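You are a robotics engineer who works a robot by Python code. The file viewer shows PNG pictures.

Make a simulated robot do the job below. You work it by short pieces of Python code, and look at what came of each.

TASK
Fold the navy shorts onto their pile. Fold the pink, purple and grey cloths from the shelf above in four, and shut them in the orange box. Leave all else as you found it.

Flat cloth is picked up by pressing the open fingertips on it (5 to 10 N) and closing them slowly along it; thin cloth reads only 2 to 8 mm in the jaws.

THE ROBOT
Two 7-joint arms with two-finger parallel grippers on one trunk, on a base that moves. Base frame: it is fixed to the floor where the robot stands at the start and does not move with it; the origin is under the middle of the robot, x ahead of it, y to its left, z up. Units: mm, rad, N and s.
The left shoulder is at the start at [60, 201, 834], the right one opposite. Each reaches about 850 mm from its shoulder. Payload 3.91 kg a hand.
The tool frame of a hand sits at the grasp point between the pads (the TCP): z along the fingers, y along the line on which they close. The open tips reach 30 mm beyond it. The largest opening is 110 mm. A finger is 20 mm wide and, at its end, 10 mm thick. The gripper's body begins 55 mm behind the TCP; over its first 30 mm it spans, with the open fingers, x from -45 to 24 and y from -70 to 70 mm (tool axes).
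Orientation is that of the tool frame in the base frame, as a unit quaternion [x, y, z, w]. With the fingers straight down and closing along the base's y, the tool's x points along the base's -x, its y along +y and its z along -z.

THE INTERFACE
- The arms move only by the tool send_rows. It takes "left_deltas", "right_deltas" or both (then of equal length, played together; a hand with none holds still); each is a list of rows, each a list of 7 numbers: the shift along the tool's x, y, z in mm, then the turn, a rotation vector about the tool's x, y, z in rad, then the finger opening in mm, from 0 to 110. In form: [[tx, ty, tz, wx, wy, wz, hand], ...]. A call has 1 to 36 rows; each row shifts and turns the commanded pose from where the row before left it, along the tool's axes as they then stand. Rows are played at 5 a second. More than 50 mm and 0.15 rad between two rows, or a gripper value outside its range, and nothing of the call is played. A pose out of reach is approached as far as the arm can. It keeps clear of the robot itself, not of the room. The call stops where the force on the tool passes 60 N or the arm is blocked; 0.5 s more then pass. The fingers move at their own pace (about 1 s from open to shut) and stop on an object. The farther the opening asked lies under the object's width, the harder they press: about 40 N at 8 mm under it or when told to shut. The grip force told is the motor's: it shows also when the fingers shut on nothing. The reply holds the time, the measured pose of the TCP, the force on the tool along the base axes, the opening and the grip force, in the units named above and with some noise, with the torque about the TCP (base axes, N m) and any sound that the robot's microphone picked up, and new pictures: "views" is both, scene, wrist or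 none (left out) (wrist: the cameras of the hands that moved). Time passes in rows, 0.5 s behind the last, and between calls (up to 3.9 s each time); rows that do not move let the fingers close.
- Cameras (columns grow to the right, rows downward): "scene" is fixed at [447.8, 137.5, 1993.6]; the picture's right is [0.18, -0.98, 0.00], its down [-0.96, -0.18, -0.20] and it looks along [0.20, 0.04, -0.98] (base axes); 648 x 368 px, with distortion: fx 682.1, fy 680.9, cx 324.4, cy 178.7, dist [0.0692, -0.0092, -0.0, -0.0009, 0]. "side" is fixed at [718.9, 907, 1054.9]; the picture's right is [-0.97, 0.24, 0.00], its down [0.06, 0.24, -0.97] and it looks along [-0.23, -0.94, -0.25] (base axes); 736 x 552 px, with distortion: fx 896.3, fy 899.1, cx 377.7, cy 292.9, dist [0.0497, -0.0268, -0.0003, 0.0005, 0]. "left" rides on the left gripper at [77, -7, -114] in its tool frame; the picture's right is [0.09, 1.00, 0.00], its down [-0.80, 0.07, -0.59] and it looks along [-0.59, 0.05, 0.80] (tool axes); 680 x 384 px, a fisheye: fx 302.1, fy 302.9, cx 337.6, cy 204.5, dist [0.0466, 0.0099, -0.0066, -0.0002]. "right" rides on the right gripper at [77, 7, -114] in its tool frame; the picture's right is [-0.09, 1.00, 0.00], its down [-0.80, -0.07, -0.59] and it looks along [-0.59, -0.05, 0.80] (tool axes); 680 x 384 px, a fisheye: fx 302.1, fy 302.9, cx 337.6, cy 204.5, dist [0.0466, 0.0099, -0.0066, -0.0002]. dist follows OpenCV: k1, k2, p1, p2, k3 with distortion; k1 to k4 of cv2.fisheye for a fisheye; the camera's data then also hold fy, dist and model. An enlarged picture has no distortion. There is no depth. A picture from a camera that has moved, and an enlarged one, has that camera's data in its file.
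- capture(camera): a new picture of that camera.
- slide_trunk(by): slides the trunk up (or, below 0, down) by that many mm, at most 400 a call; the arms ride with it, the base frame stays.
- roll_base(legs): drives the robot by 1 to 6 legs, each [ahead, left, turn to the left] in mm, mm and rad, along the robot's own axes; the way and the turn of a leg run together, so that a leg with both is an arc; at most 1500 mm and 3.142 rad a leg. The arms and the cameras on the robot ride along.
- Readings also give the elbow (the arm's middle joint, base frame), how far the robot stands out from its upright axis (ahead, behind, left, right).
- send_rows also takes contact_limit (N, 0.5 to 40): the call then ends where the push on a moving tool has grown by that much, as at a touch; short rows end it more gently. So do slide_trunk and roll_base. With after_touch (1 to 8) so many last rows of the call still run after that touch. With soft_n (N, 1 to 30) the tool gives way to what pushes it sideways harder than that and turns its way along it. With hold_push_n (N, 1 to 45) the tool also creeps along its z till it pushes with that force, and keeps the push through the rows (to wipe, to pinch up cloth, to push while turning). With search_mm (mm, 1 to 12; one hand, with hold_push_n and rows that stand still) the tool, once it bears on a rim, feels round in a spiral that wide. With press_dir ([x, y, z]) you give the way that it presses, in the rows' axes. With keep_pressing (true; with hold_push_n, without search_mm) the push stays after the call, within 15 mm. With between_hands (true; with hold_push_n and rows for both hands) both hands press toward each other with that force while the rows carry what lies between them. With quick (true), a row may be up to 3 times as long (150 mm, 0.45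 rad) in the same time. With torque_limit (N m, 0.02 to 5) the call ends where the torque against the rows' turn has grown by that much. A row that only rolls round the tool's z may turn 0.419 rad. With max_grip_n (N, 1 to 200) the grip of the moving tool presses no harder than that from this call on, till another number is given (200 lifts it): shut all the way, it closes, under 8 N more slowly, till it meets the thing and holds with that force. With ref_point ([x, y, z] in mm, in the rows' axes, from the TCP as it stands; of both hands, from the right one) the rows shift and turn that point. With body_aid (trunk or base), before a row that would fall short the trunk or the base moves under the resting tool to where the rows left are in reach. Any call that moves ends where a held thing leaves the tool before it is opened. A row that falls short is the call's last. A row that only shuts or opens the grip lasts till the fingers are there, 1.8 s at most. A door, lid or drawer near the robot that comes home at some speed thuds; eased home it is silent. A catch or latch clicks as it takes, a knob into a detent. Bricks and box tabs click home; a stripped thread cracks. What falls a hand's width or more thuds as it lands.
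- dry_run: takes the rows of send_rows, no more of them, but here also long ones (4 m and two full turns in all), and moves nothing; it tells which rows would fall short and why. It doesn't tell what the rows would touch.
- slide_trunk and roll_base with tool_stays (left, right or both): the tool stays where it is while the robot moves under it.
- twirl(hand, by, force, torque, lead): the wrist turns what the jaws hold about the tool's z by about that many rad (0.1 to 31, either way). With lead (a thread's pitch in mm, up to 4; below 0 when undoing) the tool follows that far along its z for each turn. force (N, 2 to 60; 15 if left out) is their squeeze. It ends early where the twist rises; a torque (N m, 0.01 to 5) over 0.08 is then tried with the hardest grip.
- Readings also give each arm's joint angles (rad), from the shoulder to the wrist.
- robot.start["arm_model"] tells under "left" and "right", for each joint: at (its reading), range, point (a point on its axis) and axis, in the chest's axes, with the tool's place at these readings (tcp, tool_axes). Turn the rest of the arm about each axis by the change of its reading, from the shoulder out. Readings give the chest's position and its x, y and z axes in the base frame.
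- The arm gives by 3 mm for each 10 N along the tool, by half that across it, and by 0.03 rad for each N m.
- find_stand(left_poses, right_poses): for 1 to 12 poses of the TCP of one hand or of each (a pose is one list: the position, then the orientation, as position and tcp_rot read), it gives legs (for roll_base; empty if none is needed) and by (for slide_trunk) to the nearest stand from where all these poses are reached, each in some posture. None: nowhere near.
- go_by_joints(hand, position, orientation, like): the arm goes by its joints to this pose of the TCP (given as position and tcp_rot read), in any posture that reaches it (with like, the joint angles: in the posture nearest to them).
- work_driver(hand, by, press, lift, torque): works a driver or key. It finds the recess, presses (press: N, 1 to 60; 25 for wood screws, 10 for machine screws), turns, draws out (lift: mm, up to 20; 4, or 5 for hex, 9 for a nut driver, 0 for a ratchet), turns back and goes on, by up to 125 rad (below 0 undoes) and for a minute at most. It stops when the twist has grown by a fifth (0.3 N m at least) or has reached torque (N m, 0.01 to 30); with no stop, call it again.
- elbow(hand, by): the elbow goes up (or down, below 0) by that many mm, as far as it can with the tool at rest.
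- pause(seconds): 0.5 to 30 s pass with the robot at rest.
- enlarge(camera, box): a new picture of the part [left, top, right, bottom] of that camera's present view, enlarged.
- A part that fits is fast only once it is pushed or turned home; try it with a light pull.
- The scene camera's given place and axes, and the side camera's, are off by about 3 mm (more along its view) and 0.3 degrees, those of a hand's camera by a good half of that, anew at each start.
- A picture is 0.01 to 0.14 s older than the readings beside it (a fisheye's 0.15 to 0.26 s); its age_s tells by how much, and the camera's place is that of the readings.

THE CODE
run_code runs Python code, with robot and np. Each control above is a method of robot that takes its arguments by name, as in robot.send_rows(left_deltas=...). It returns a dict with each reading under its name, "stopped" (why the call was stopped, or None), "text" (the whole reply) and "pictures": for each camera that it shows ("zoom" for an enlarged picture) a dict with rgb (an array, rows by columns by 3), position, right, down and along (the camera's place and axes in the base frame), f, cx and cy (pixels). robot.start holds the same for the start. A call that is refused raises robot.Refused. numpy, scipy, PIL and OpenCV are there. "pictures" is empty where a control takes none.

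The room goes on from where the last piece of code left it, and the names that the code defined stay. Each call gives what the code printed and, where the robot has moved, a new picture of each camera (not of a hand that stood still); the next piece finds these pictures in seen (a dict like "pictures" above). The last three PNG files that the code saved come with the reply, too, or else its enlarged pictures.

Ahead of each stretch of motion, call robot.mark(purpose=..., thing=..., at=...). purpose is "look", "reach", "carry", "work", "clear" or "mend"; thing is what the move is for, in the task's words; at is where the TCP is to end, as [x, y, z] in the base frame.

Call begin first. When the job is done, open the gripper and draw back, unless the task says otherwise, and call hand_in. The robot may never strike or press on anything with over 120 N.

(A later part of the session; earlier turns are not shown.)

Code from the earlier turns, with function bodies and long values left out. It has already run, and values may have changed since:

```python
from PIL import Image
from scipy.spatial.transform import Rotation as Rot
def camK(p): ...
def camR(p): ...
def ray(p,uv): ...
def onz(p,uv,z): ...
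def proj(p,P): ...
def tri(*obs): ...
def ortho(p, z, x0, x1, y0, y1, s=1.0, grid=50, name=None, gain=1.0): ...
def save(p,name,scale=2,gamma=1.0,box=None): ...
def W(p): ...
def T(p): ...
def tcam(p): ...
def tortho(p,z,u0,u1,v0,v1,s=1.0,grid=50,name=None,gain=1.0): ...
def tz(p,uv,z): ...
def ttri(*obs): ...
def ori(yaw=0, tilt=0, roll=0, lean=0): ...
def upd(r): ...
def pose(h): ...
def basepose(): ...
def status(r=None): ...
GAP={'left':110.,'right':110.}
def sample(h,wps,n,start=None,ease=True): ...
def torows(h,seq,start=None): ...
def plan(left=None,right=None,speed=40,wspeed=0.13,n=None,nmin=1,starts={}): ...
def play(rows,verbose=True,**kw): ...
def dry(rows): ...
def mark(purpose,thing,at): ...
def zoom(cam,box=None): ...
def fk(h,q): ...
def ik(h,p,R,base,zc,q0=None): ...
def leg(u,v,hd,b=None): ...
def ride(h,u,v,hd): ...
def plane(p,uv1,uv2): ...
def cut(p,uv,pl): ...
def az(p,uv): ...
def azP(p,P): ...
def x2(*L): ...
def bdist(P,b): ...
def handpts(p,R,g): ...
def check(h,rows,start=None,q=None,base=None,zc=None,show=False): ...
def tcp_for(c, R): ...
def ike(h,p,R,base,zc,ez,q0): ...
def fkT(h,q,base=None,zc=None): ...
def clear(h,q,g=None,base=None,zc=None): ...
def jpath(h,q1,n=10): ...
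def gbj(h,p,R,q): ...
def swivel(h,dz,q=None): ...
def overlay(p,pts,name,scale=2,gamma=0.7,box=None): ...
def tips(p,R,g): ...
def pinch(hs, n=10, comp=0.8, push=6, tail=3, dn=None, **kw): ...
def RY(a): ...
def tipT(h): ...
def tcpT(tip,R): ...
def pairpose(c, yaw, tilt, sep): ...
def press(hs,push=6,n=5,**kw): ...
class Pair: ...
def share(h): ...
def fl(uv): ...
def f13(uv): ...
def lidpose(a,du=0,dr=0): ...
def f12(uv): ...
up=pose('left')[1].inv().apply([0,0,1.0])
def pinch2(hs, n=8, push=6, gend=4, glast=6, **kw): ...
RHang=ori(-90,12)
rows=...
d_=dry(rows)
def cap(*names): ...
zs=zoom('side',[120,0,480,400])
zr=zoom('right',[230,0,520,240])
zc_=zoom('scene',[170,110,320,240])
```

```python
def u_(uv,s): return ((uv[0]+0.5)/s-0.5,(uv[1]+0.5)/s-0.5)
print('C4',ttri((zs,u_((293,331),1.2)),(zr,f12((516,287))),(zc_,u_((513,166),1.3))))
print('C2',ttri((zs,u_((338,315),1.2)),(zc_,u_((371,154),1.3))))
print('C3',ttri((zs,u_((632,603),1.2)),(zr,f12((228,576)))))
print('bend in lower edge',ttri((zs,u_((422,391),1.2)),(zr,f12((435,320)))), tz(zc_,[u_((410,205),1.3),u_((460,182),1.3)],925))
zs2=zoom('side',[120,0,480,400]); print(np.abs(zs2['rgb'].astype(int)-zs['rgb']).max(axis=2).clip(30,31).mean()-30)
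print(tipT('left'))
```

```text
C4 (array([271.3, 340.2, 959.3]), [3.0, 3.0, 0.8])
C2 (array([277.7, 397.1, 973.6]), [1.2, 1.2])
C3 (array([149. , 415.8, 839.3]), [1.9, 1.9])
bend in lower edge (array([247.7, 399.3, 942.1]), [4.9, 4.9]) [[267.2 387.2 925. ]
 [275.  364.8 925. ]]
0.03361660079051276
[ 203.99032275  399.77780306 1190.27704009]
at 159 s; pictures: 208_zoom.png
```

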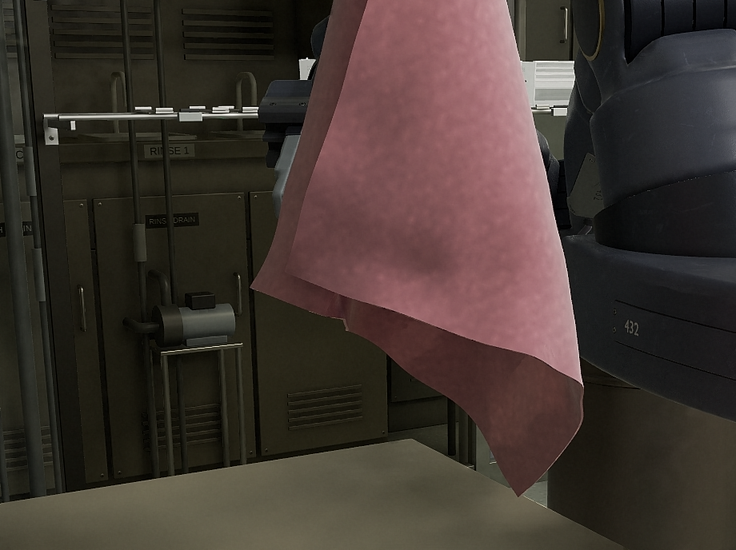

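```python
C4=np.array([271.3,340.2,959.3]); e1=np.array([-0.27,0.92,-0.28]); e2=np.array([-0.3,0.2,0.93])
RA=ori(100,84); tipA=C4+24*e1+9*e2; gA=tcpT(tipA,RA); pre=gA+RA.apply([0,0,-50])
rows=plan(right=[(0.55,[235,195,985],ori(80,74),40),(1,pre,RA,40)],speed=32,wspeed=0.14)
check('right',rows);d_=dry(rows)
if 'every row' in d_['text']:
    mark('reach','pink cloth',gA)
    r=play(rows)
    P15=cap('right','scene')
    overlay(P15['right'],tips(gA,RA,40)+[[C4]],'a.png',3,0.7,[180,0,520,260])
    overlay(P15['scene'],tips(gA,RA,40)+[[C4]],'b.png',5,0.7,[200,90,400,220])
```

```text
right ik err 0.0 joint margin 0.06 {'table': (85, 8)} elbow [ 32.  -5. 885.] q [ 1.12  2.    1.78  1.63 -0.91  1.48 -1.21]
9 rows: every row is in reach
stopped: None | ["right joints allow a turn about the tool's z of: [5.585, -1.745]"]
left p [ 205.1  406.1 1219.3] z [-0.01 -0.21 -0.98] y [ 1.   -0.   -0.01] F [-0.3 -0.   0. ] gap 2.0 grip 39.5 elbow [ -76.  585. 1449.] q [ 1.73 -0.43  2.16  1.57  0.24  1.4  -1.15]
right p [276.5 285.8 969. ] z [-0.17  0.98 -0.1 ] y [-0.99 -0.17 -0.  ] F [0.6 0.1 0.9] gap 40.1 grip 0.1 elbow [ 33. -49. 938.] q [ 1.14  1.8   1.57  1.63 -0.7   1.31 -1.37]
base [-1.58671e+02  4.09307e+02 -5.00000e-03] trunk [-557.0, 33.0] out [520.0, 290.0, 290.0, 540.0] t 161.2
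at 161 s; pictures: scene, right, side, a.png, b.png
```

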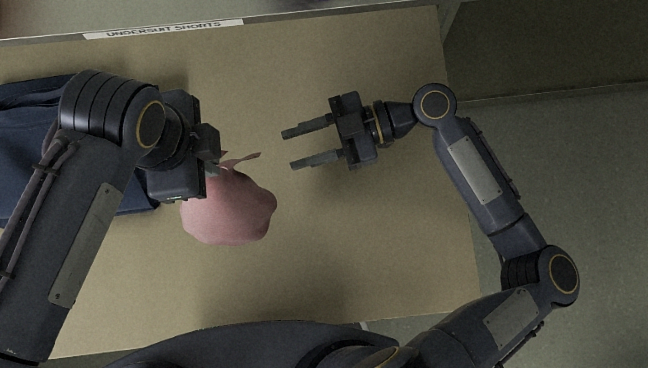

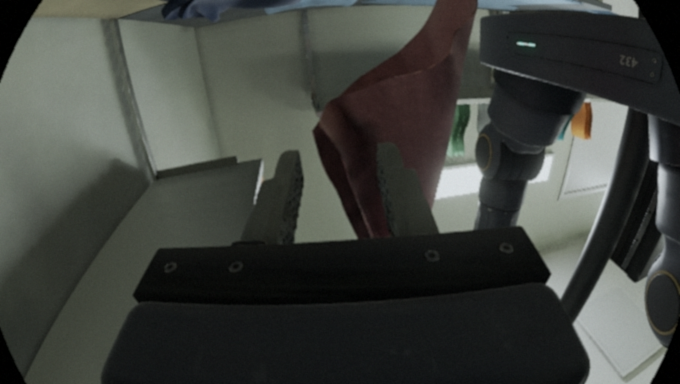

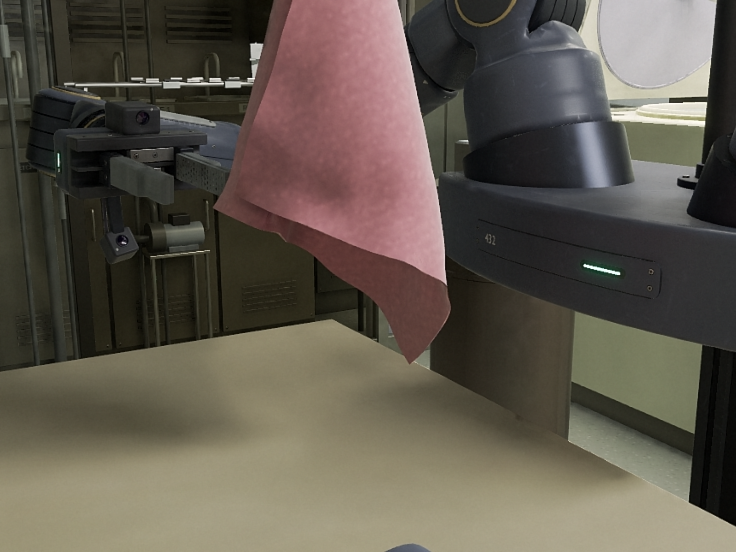

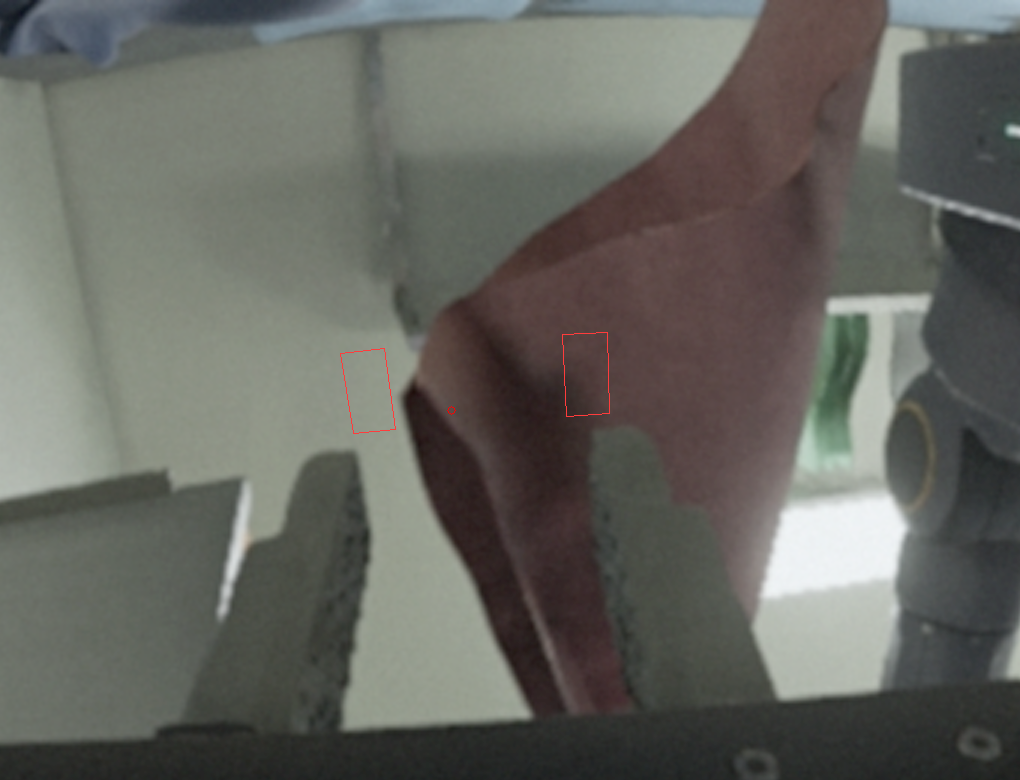

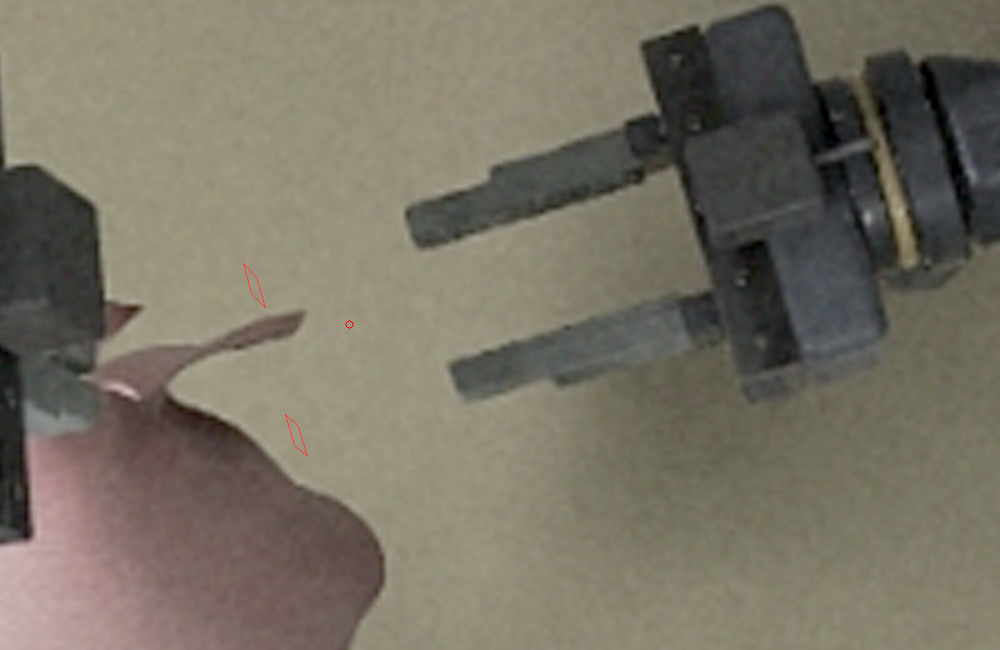

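```python
A1=zoom('scene',[225,125,325,185]); B1=zoom('side',[150,120,350,270]); C1z=zoom('right',[270,70,400,200])
robot.pause(seconds=0.6)
A2=zoom('scene',[225,125,325,185]); B2=zoom('side',[150,120,350,270])
Image.fromarray(np.vstack([A1['rgb'],A2['rgb']])).save('a.png'); Image.fromarray(np.hstack([B1['rgb'],B2['rgb']])).save('b.png'); save(C1z,'c.png',1,0.6)
```

```text
at 162 s; pictures: scene, side, a.png, b.png, c.png
```

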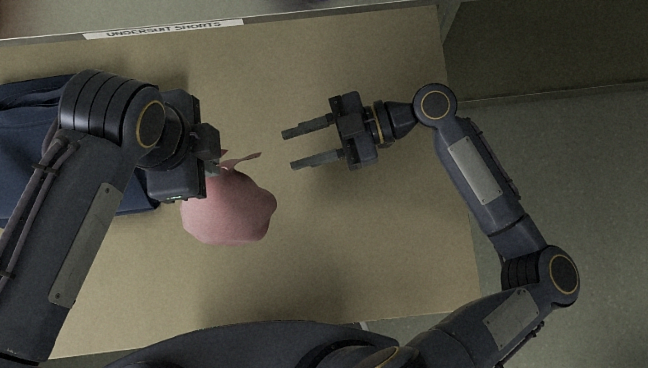

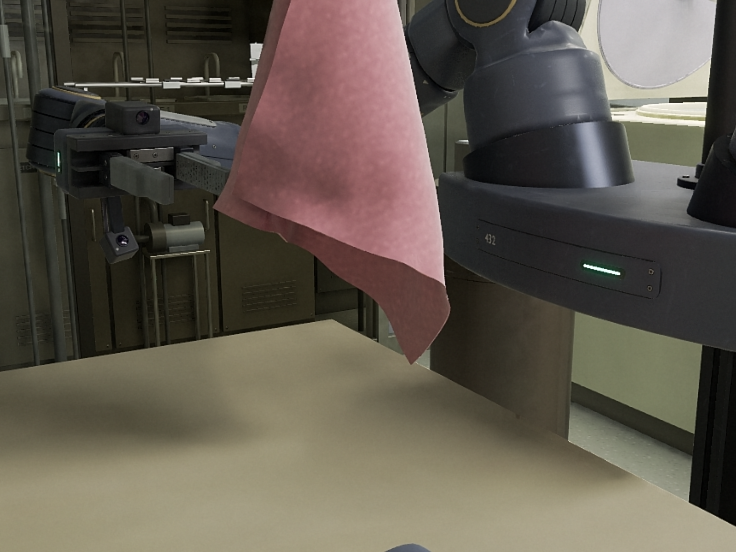

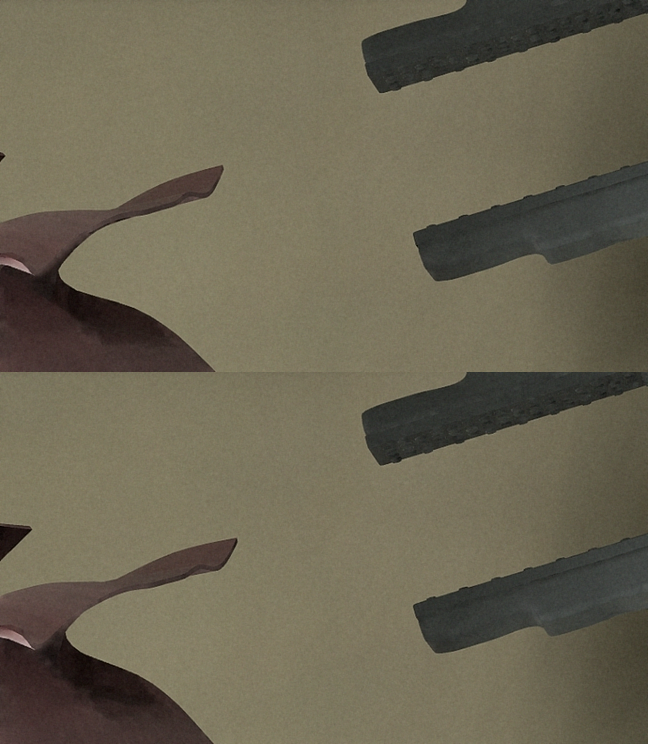

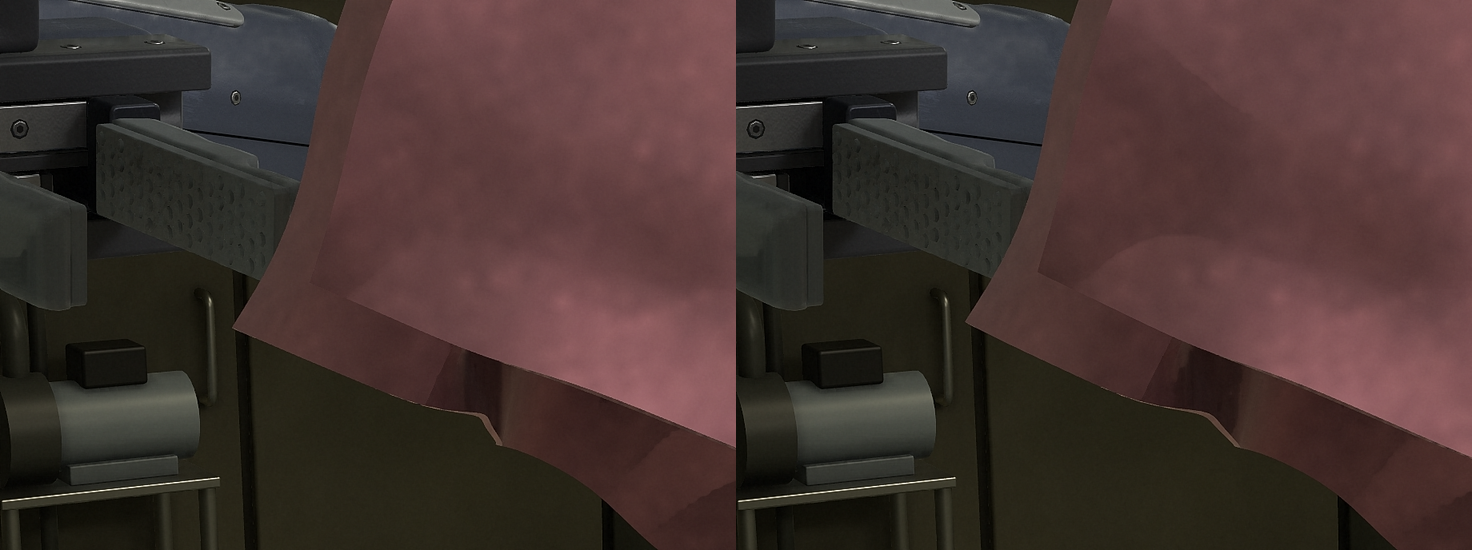

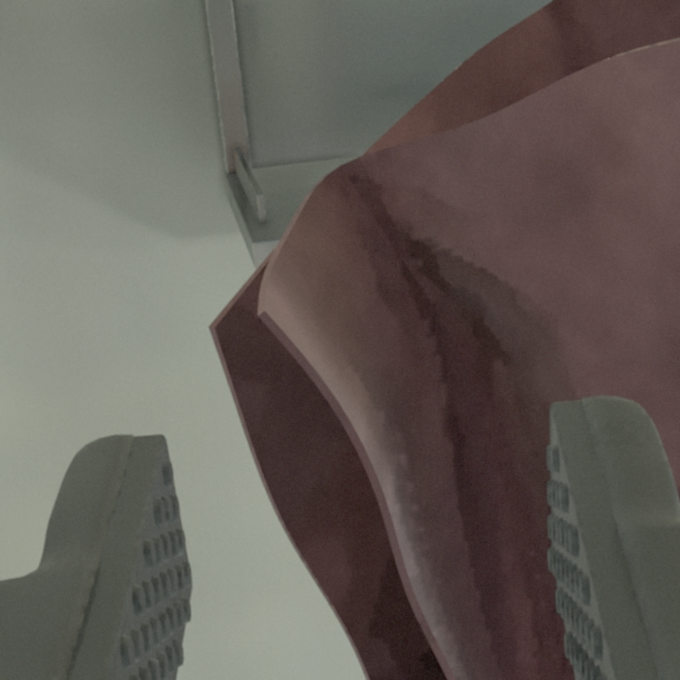

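```python
C4,res=ttri((A1,(229,166)),(B1,(233,326)),(C1z,(261,315))); print(C4,res)
tipA=C4+25*e1+10*e2; gA=tcpT(tipA,RA); print(gA,pose('right')[0])
rows=plan(right=[(1,gA,RA,36)],speed=18); rows['right']+=[[0,0,0,0,0,0,0]]
mark('reach','pink cloth',gA)
r=play(rows)
save(zoom('right',[250,60,430,240]),'a.png',1,0.6); save(zoom('side',[120,100,360,280]),'b.png',1,0.7)
```

```text
[277.5 354.8 956.2] [0.6, 0.7, 1.1]
[272.93090744 350.41761381 961.6358539 ] [276.51517363 285.82567896 969.        ]
stopped: None | ["right joints allow a turn about the tool's z of: [5.585, -1.745]"]
left p [ 205.2  406.3 1219.2] z [-0.01 -0.21 -0.98] y [ 1.   -0.   -0.01] F [-0.2 -0.1  0. ] gap 2.0 grip 40.3 elbow [ -76.  585. 1449.] q [ 1.73 -0.43  2.16  1.57  0.24  1.4  -1.15]
right p [272.4 350.5 961.1] z [-0.17  0.98 -0.1 ] y [-0.99 -0.17 -0.  ] F [0.3 0.2 1. ] gap 1.7 grip 39.5 elbow [ 59. -36. 941.] q [ 1.05  1.8   1.46  1.69 -0.7   1.12 -1.37]
base [-1.58671e+02  4.09307e+02 -5.00000e-03] trunk [-557.0, 33.0] out [520.0, 290.0, 290.0, 530.0] t 164.6
at 165 s; pictures: scene, right, side, a.png, b.png
```

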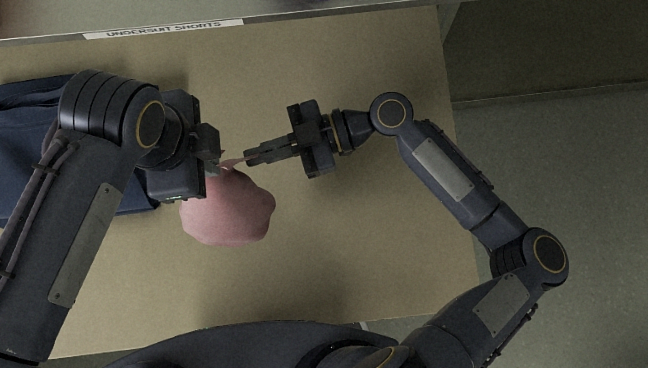

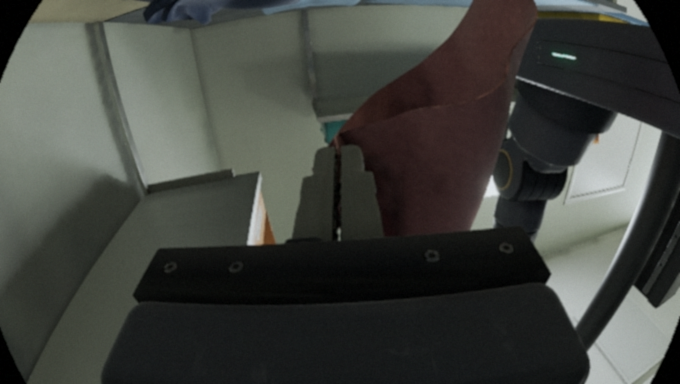

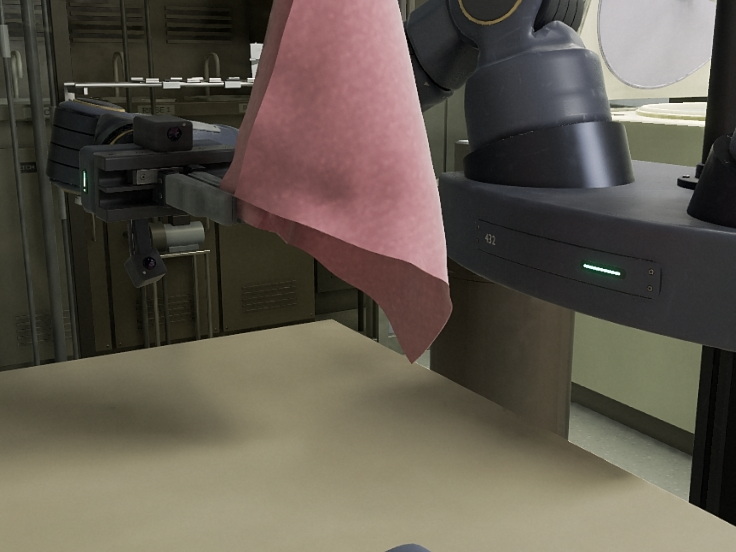

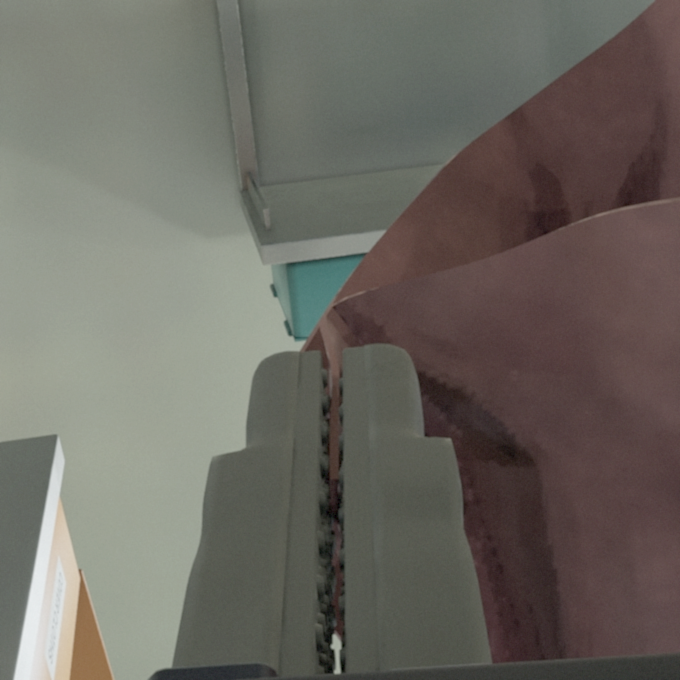

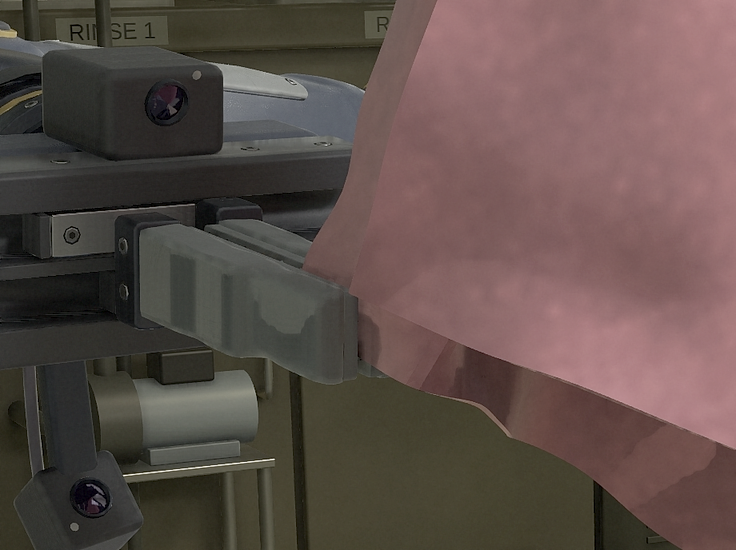

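```python
print(np.linalg.norm(tipT('left')-tipT('right')))
Rl=ori(-90,14); Rr=ori(90,16)
Rm=ori(95,52)
rows=plan(left=[(0.5,tcpT([195,432,1150],Rl),Rl,0),(1,tcpT([172,438,1075],Rl),Rl,0)],right=[(0.5,tcpT([225,262,1005],Rm),Rm,0),(1,tcpT([172,200,1075],Rr),Rr,0)],speed=25,wspeed=0.11)
def tipdist(rows):
    P={}
    for h in rows:
        p,R=pose(h); P[h]=[]
        for r_ in rows[h]:
            p=p+R.apply(r_[:3]); R=R*Rot.from_rotvec(r_[3:6]); P[h].append(p+R.apply([0,0,30]))
    return np.linalg.norm(np.array(P['left'])-np.array(P['right']),axis=1).round(0)
print(tipdist(rows))
check('left',rows);check('right',rows);d_=dry(rows)
if 'every row' in d_['text'] and tipdist(rows).max()<243:
    mark('work','pink cloth',tcpT([172,200,1075],Rr))
    r=play(rows)
```

```text
240.90438148266708
[238. 233. 229. 227. 227. 226. 225. 225. 225. 226. 229. 232. 236. 238.]
left ik err 0.0 joint margin 0.4 {} elbow [ -78.  609. 1450.] q [ 1.75 -0.36  2.15  2.01  0.24  0.99 -1.28]
right ik err 0.0 joint margin 0.29 {'shelf': (87, 4)} elbow [ -48.  -85. 1274.] q [ 1.33  0.73  1.88  2.05 -0.75  1.46 -0.79]
14 rows: every row is in reach
stopped: None | ["left joints allow a turn about the tool's z of: [1.92, -2.269]", "right joints allow a turn about the tool's z of: [4.363, -2.618]"]
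left p [ 172.   445.  1104.3] z [ 0.01 -0.24 -0.97] y [1.   0.   0.01] F [-0.3 -2.4  0.6] gap 2.0 grip 40.1 elbow [ -80.  612. 1451.] q [ 1.74 -0.35  2.14  2.01  0.23  0.99 -1.27]
right p [ 172.7  192.8 1104.8] z [-0.    0.27 -0.96] y [-1.  0.  0.] F [-0.3  2.3 -0.2] gap 1.7 grip 40.2 elbow [ -48.  -82. 1279.] q [ 1.31  0.72  1.87  2.04 -0.74  1.46 -0.79]
base [-1.58671e+02  4.09307e+02 -5.00000e-03] trunk [-557.0, 33.0] out [390.0, 290.0, 290.0, 570.0] t 168.2
at 168 s; pictures: scene, right, left, side
```

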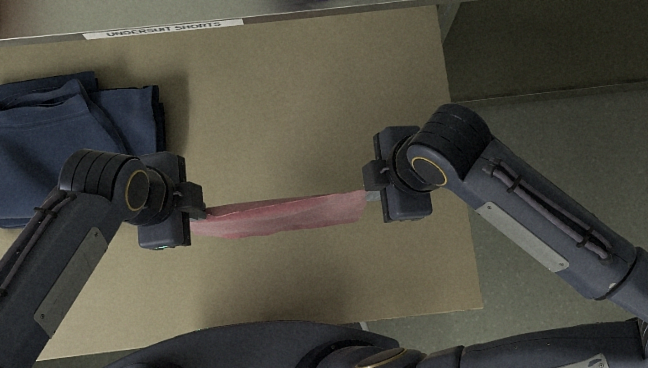

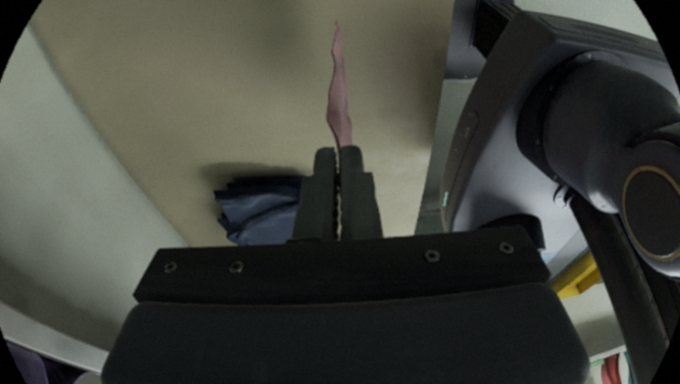

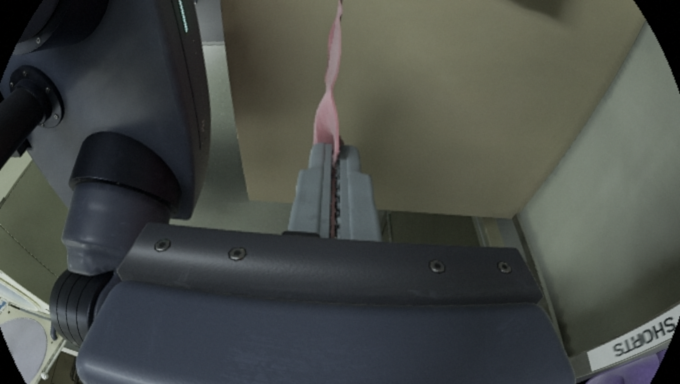

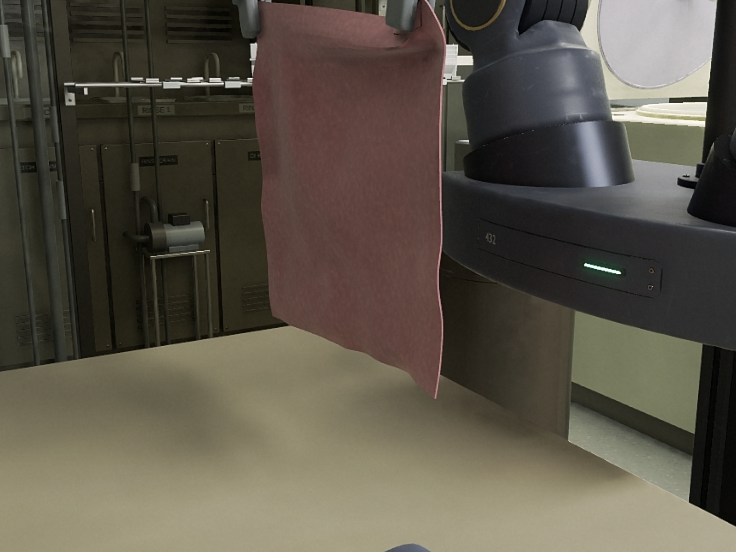

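```python
S=seen['side']
print(cut(S,[(437,398),(273,316),(446,40),(253,70),(330,8)],(np.array([1,0,0]),170)))
print(ttri((S,(273,316)),(seen['right'],(337,20))),ttri((S,(437,398)),(seen['scene'],(222,239))))
PP=Pair(0); print(PP.c)
keys=[(0.2,[158,319,1012],0,0,-3),(0.6,[265,319,895],0,5,-3),(1,[352,319,835],0,8,-3)]
rows=PP.plan(keys,speed=24)
check('left',rows);check('right',rows);d_=dry(rows)
if 'every row' in d_['text']:
    mark('work','pink cloth',[352,445,865])
    r=play(rows)
    tortho(zoom('scene',[150,110,450,330]),752,60,460,100,540,2,name='a.png',gain=1.4)
```

```text
[[ 170.  473.  836.]
 [ 170.  202.  827.]
 [ 170.  475. 1067.]
 [ 170.  175. 1046.]
 [ 170.  325. 1092.]]
(array([168.8, 206.7, 827.9]), [2.9, 2.9]) (array([159.8, 446.1, 825.5]), [6.7, 6.7])
[ 172.36224343  319.38007774 1075.56359815]
left ik err 5.3 joint margin 0.05 {'shelf': (70, 20)} elbow [  97.  374. 1255.] q [ 2.2  -1.42  2.03  1.69  1.47  0.92 -2.29]
right ik err 0.0 joint margin 0.44 {'shelf': (69, 20)} elbow [  96.  -67. 1127.] q [ 0.91  1.25  1.14  1.69 -1.42  1.07 -0.9 ]
21 rows: every row is in reach
stopped: None | ["left joints allow a turn about the tool's z of: [0.698, -5.236]", "right joints allow a turn about the tool's z of: [5.585, -2.094]"]
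left p [347.1 443.6 863.5] z [ 0.14 -0.24 -0.96] y [0.99 0.   0.14] F [-0.3 -1.6  0.5] gap 2.4 grip 40.6 elbow [ 108.  397. 1273.] q [ 2.26 -1.34  2.12  1.68  1.38  0.84 -2.29]
right p [348.5 192.8 864. ] z [ 0.12  0.27 -0.95] y [-0.99 -0.01 -0.13] F [-0.3  1.2 -0.2] gap 1.7 grip 39.7 elbow [  96.  -67. 1133.] q [ 0.89  1.23  1.13  1.69 -1.4   1.06 -0.91]
base [-1.58671e+02  4.09307e+02 -5.00000e-03] trunk [-557.0, 33.0] out [560.0, 290.0, 300.0, 550.0] t 174.6
at 175 s; pictures: scene, right, left, side, a.png
```

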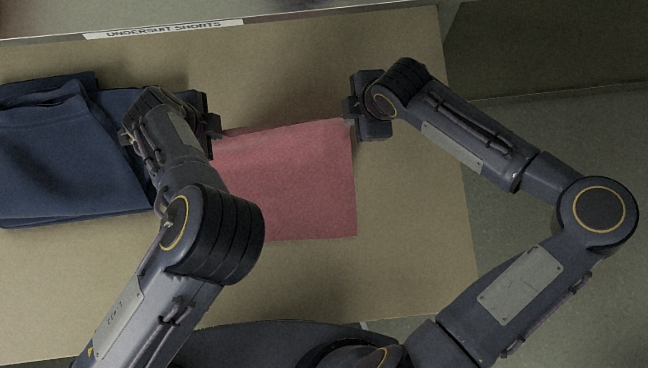

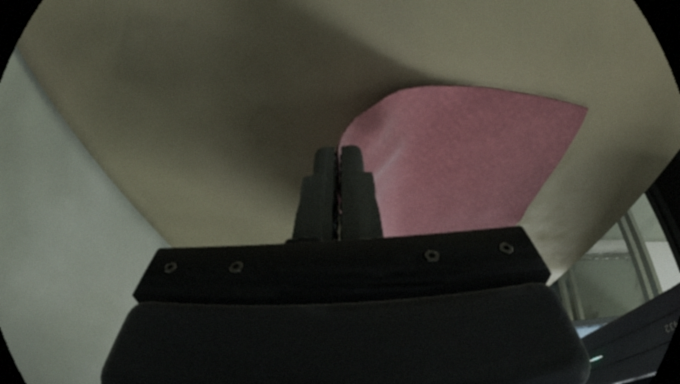

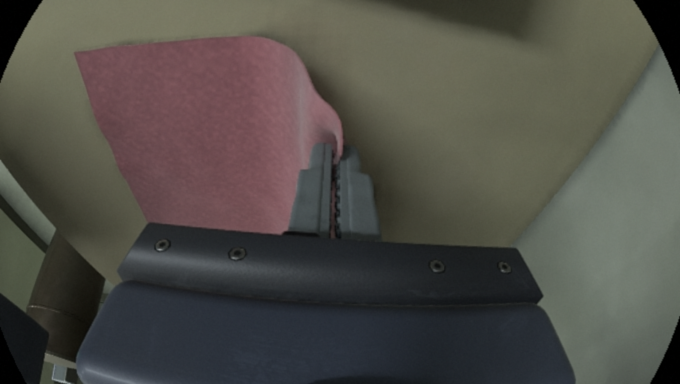

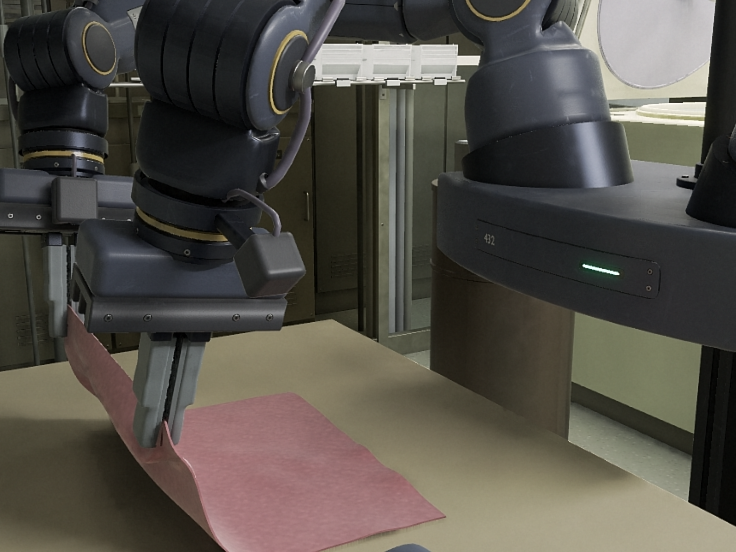

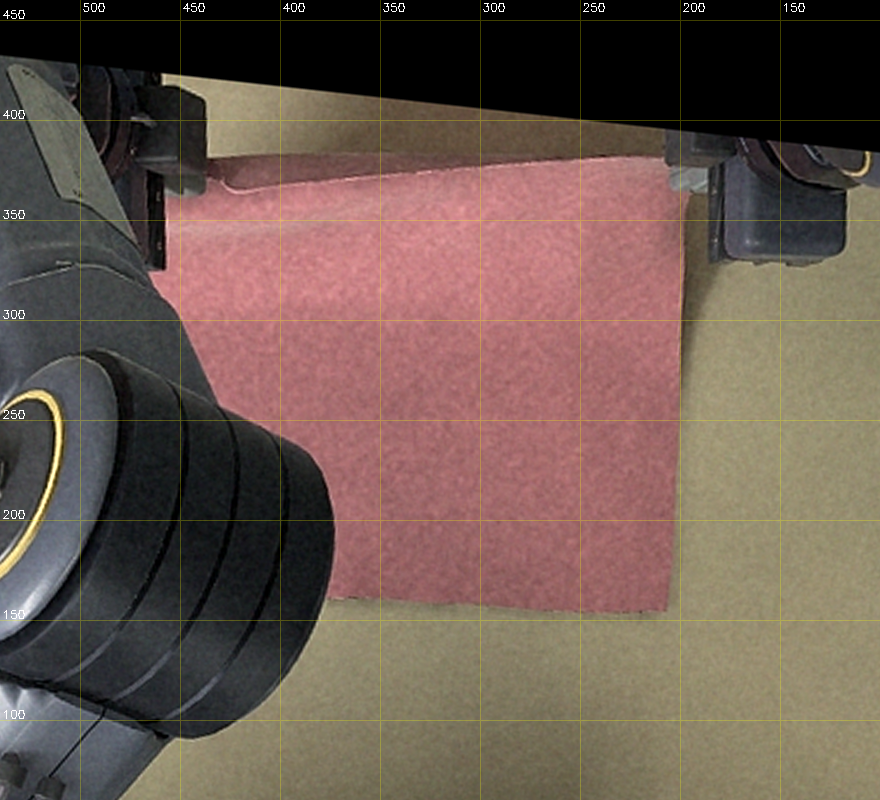

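```python
print('left near',ttri((seen['left'],(76,53)),(seen['side'],(447,517))),tz(seen['side'],[(447,517),(294,393)],751),tz(seen['left'],[(76,53)],751))
print('right near',ttri((seen['right'],(588,108)),(seen['side'],(294,393)),(seen['scene'],(357,236))))
```

```text
left near (array([165. , 480.3, 750.6]), [0.2, 0.2]) [[165.7 481.  751. ]
 [154.8 211.6 751. ]] [[165.2 480.4 751. ]]
right near (array([153.1, 207.4, 750. ]), [0.8, 0.7, 0.7])
at 175 s; pictures: none, as the robot has not moved
```

```python
keys=[(0.35,[294,325,853],-2,14,-3),(0.7,[240,330,812],-4,22,-3),(1,[199,332,774],-4.5,26,-3)]
rows=PP.plan(keys,speed=18)
check('left',rows);check('right',rows);d_=dry(rows)
if 'every row' in d_['text']:
    mark('work','pink cloth',[190,455,800])
    r=play(rows)
    print(tipT('left').round(0),tipT('right').round(0))
    tortho(zoom('scene',[150,110,450,330]),752,60,400,140,540,2.4,name='a.png',gain=1.4)
    save(zoom('side',[100,340,520,552]),'b.png',1.4,0.8)
```

```text
left ik err 61.7 joint margin 0.05 {'shelf': (71, 0), 'table': (69, 14)} elbow [  14.  333. 1269.] q [ 1.92 -1.42  2.23  2.22  2.19  0.7  -2.95]
right ik err 0.0 joint margin 0.25 {'shelf': (69, 0), 'table': (69, 14)} elbow [ -36. -119. 1051.] q [ 1.37  1.41  0.91  2.4  -2.53  0.94 -0.23]
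15 rows: left hand would fall short: row 10, 11, 12, 13, 14 (row 10: joint 2, 7 at its end (1 is at the shoulder); short by 4.0 mm and 0.017 rad; another posture of the arm reaches the last pose; with body_aid the robot looks for a place from which the rows are in reach)
at 175 s; pictures: scene, side
```

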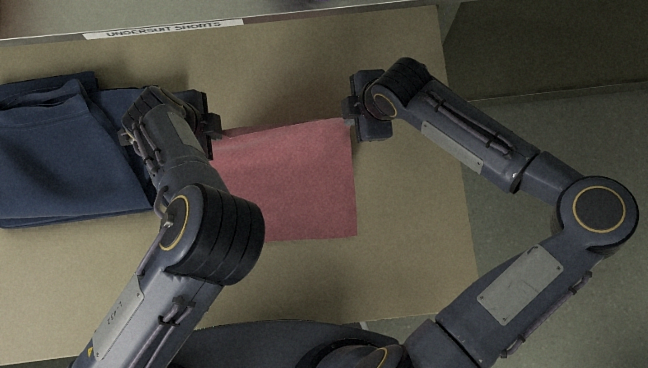

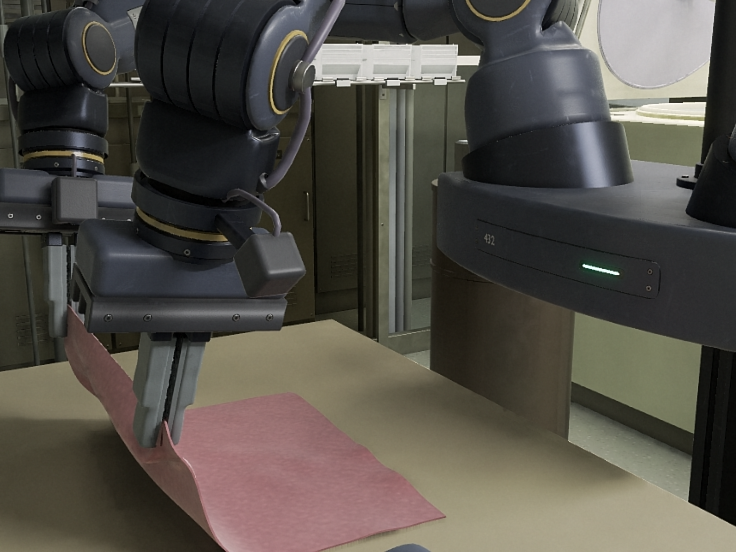

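```python
for tl in (14,8,2):
    keys=[(0.35,[294,325,853],-2,8,-3),(0.7,[240,330,812],-4,(8+tl)/2,-3),(1,[199,332,774],-4.5,tl,-3)]
    rows=PP.plan(keys,speed=18)
    check('left',rows);d_=dry(rows)
    if 'every row' in d_['text']: break
print(tl)
```

```text
left ik err 18.3 joint margin 0.05 {'shelf': (69, 0), 'table': (86, 14)} elbow [  63.  353. 1262.] q [ 2.08 -1.42  2.26  2.16  2.04  0.75 -2.95]
15 rows: left hand would fall short: row 14 (row 14: joint 2, 7 at its end (1 is at the shoulder); short by 5.0 mm and 0.0 rad; another posture of the arm reaches the last pose; with body_aid the robot looks for a place from which the rows are in reach)
left ik err 1.2 joint margin 0.05 {'shelf': (69, 0)} elbow [  81.  363. 1258.] q [ 2.14 -1.42  2.27  2.12  1.94  0.77 -2.91]
15 rows: every row is in reach
8
at 175 s; pictures: scene, side
```

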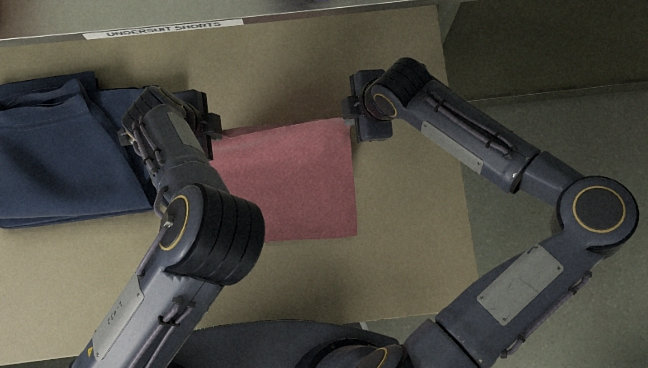

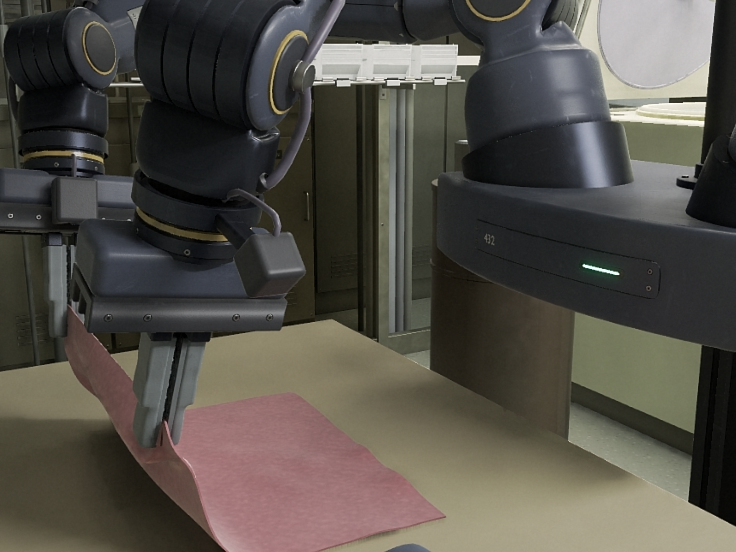

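```python
def pplan(P,keys,g=0,**kw):
    # keys: (t,centre,yaw,(tiltL,tiltR),spread)
    return plan(**{h:[(k[0],*P.at(k[1],k[2],k[3][i],k[4])[h],g) for k in keys] for i,h in enumerate(('left','right'))},**kw)
keys=[(0.35,[294,325,853],-2,(6,10),-3),(0.7,[240,330,812],-4,(4,15),-3),(1,[200,332,774],-4.5,(3,18),-3)]
rows=pplan(PP,keys,speed=18)
check('left',rows);check('right',rows);d_=dry(rows)
if 'every row' in d_['text']:
    mark('work','pink cloth',[190,455,800])
    r=play(rows)
    print(tipT('left').round(0),tipT('right').round(0))
    tortho(zoom('scene',[150,110,450,330]),752,60,400,140,540,2.4,name='a.png',gain=1.4)
    save(zoom('side',[100,340,520,552]),'b.png',1.4,0.8)
```

```text
left ik err 1.5 joint margin 0.05 {'shelf': (69, 1)} elbow [  87.  367. 1257.] q [ 2.16 -1.42  2.24  2.06  1.75  0.8  -2.74]
right ik err 0.0 joint margin 0.31 {'shelf': (68, 0), 'table': (81, 14)} elbow [  -3. -115. 1084.] q [ 1.27  1.32  0.94  2.34 -2.25  0.91 -0.27]
15 rows: every row is in reach
stopped: None | ["left joints allow a turn about the tool's z of: [0.175, -5.76]", "right joints allow a turn about the tool's z of: [3.84, -3.665]"]
left p [207.8 456.3 802.6] z [ 0.04 -0.24 -0.97] y [ 1.   -0.07  0.06] F [-0.2 -0.4  0.5] gap 2.4 grip 40.1 elbow [  96.  384. 1270.] q [ 2.21 -1.36  2.3   2.07  1.72  0.72 -2.75]
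right p [181.8 208.7 801.7] z [ 0.32  0.25 -0.92] y [-0.95  0.08 -0.31] F [-0.3  0.5  0. ] gap 1.7 grip 39.6 elbow [   4. -113. 1092.] q [ 1.23  1.3   0.92  2.34 -2.27  0.9  -0.22]
base [-1.58671e+02  4.09307e+02 -5.00000e-03] trunk [-557.0, 33.0] out [420.0, 290.0, 300.0, 590.0] t 178.0
[209. 449. 773.] [191. 216. 774.]
at 178 s; pictures: scene, right, left, side, a.png, b.png
```

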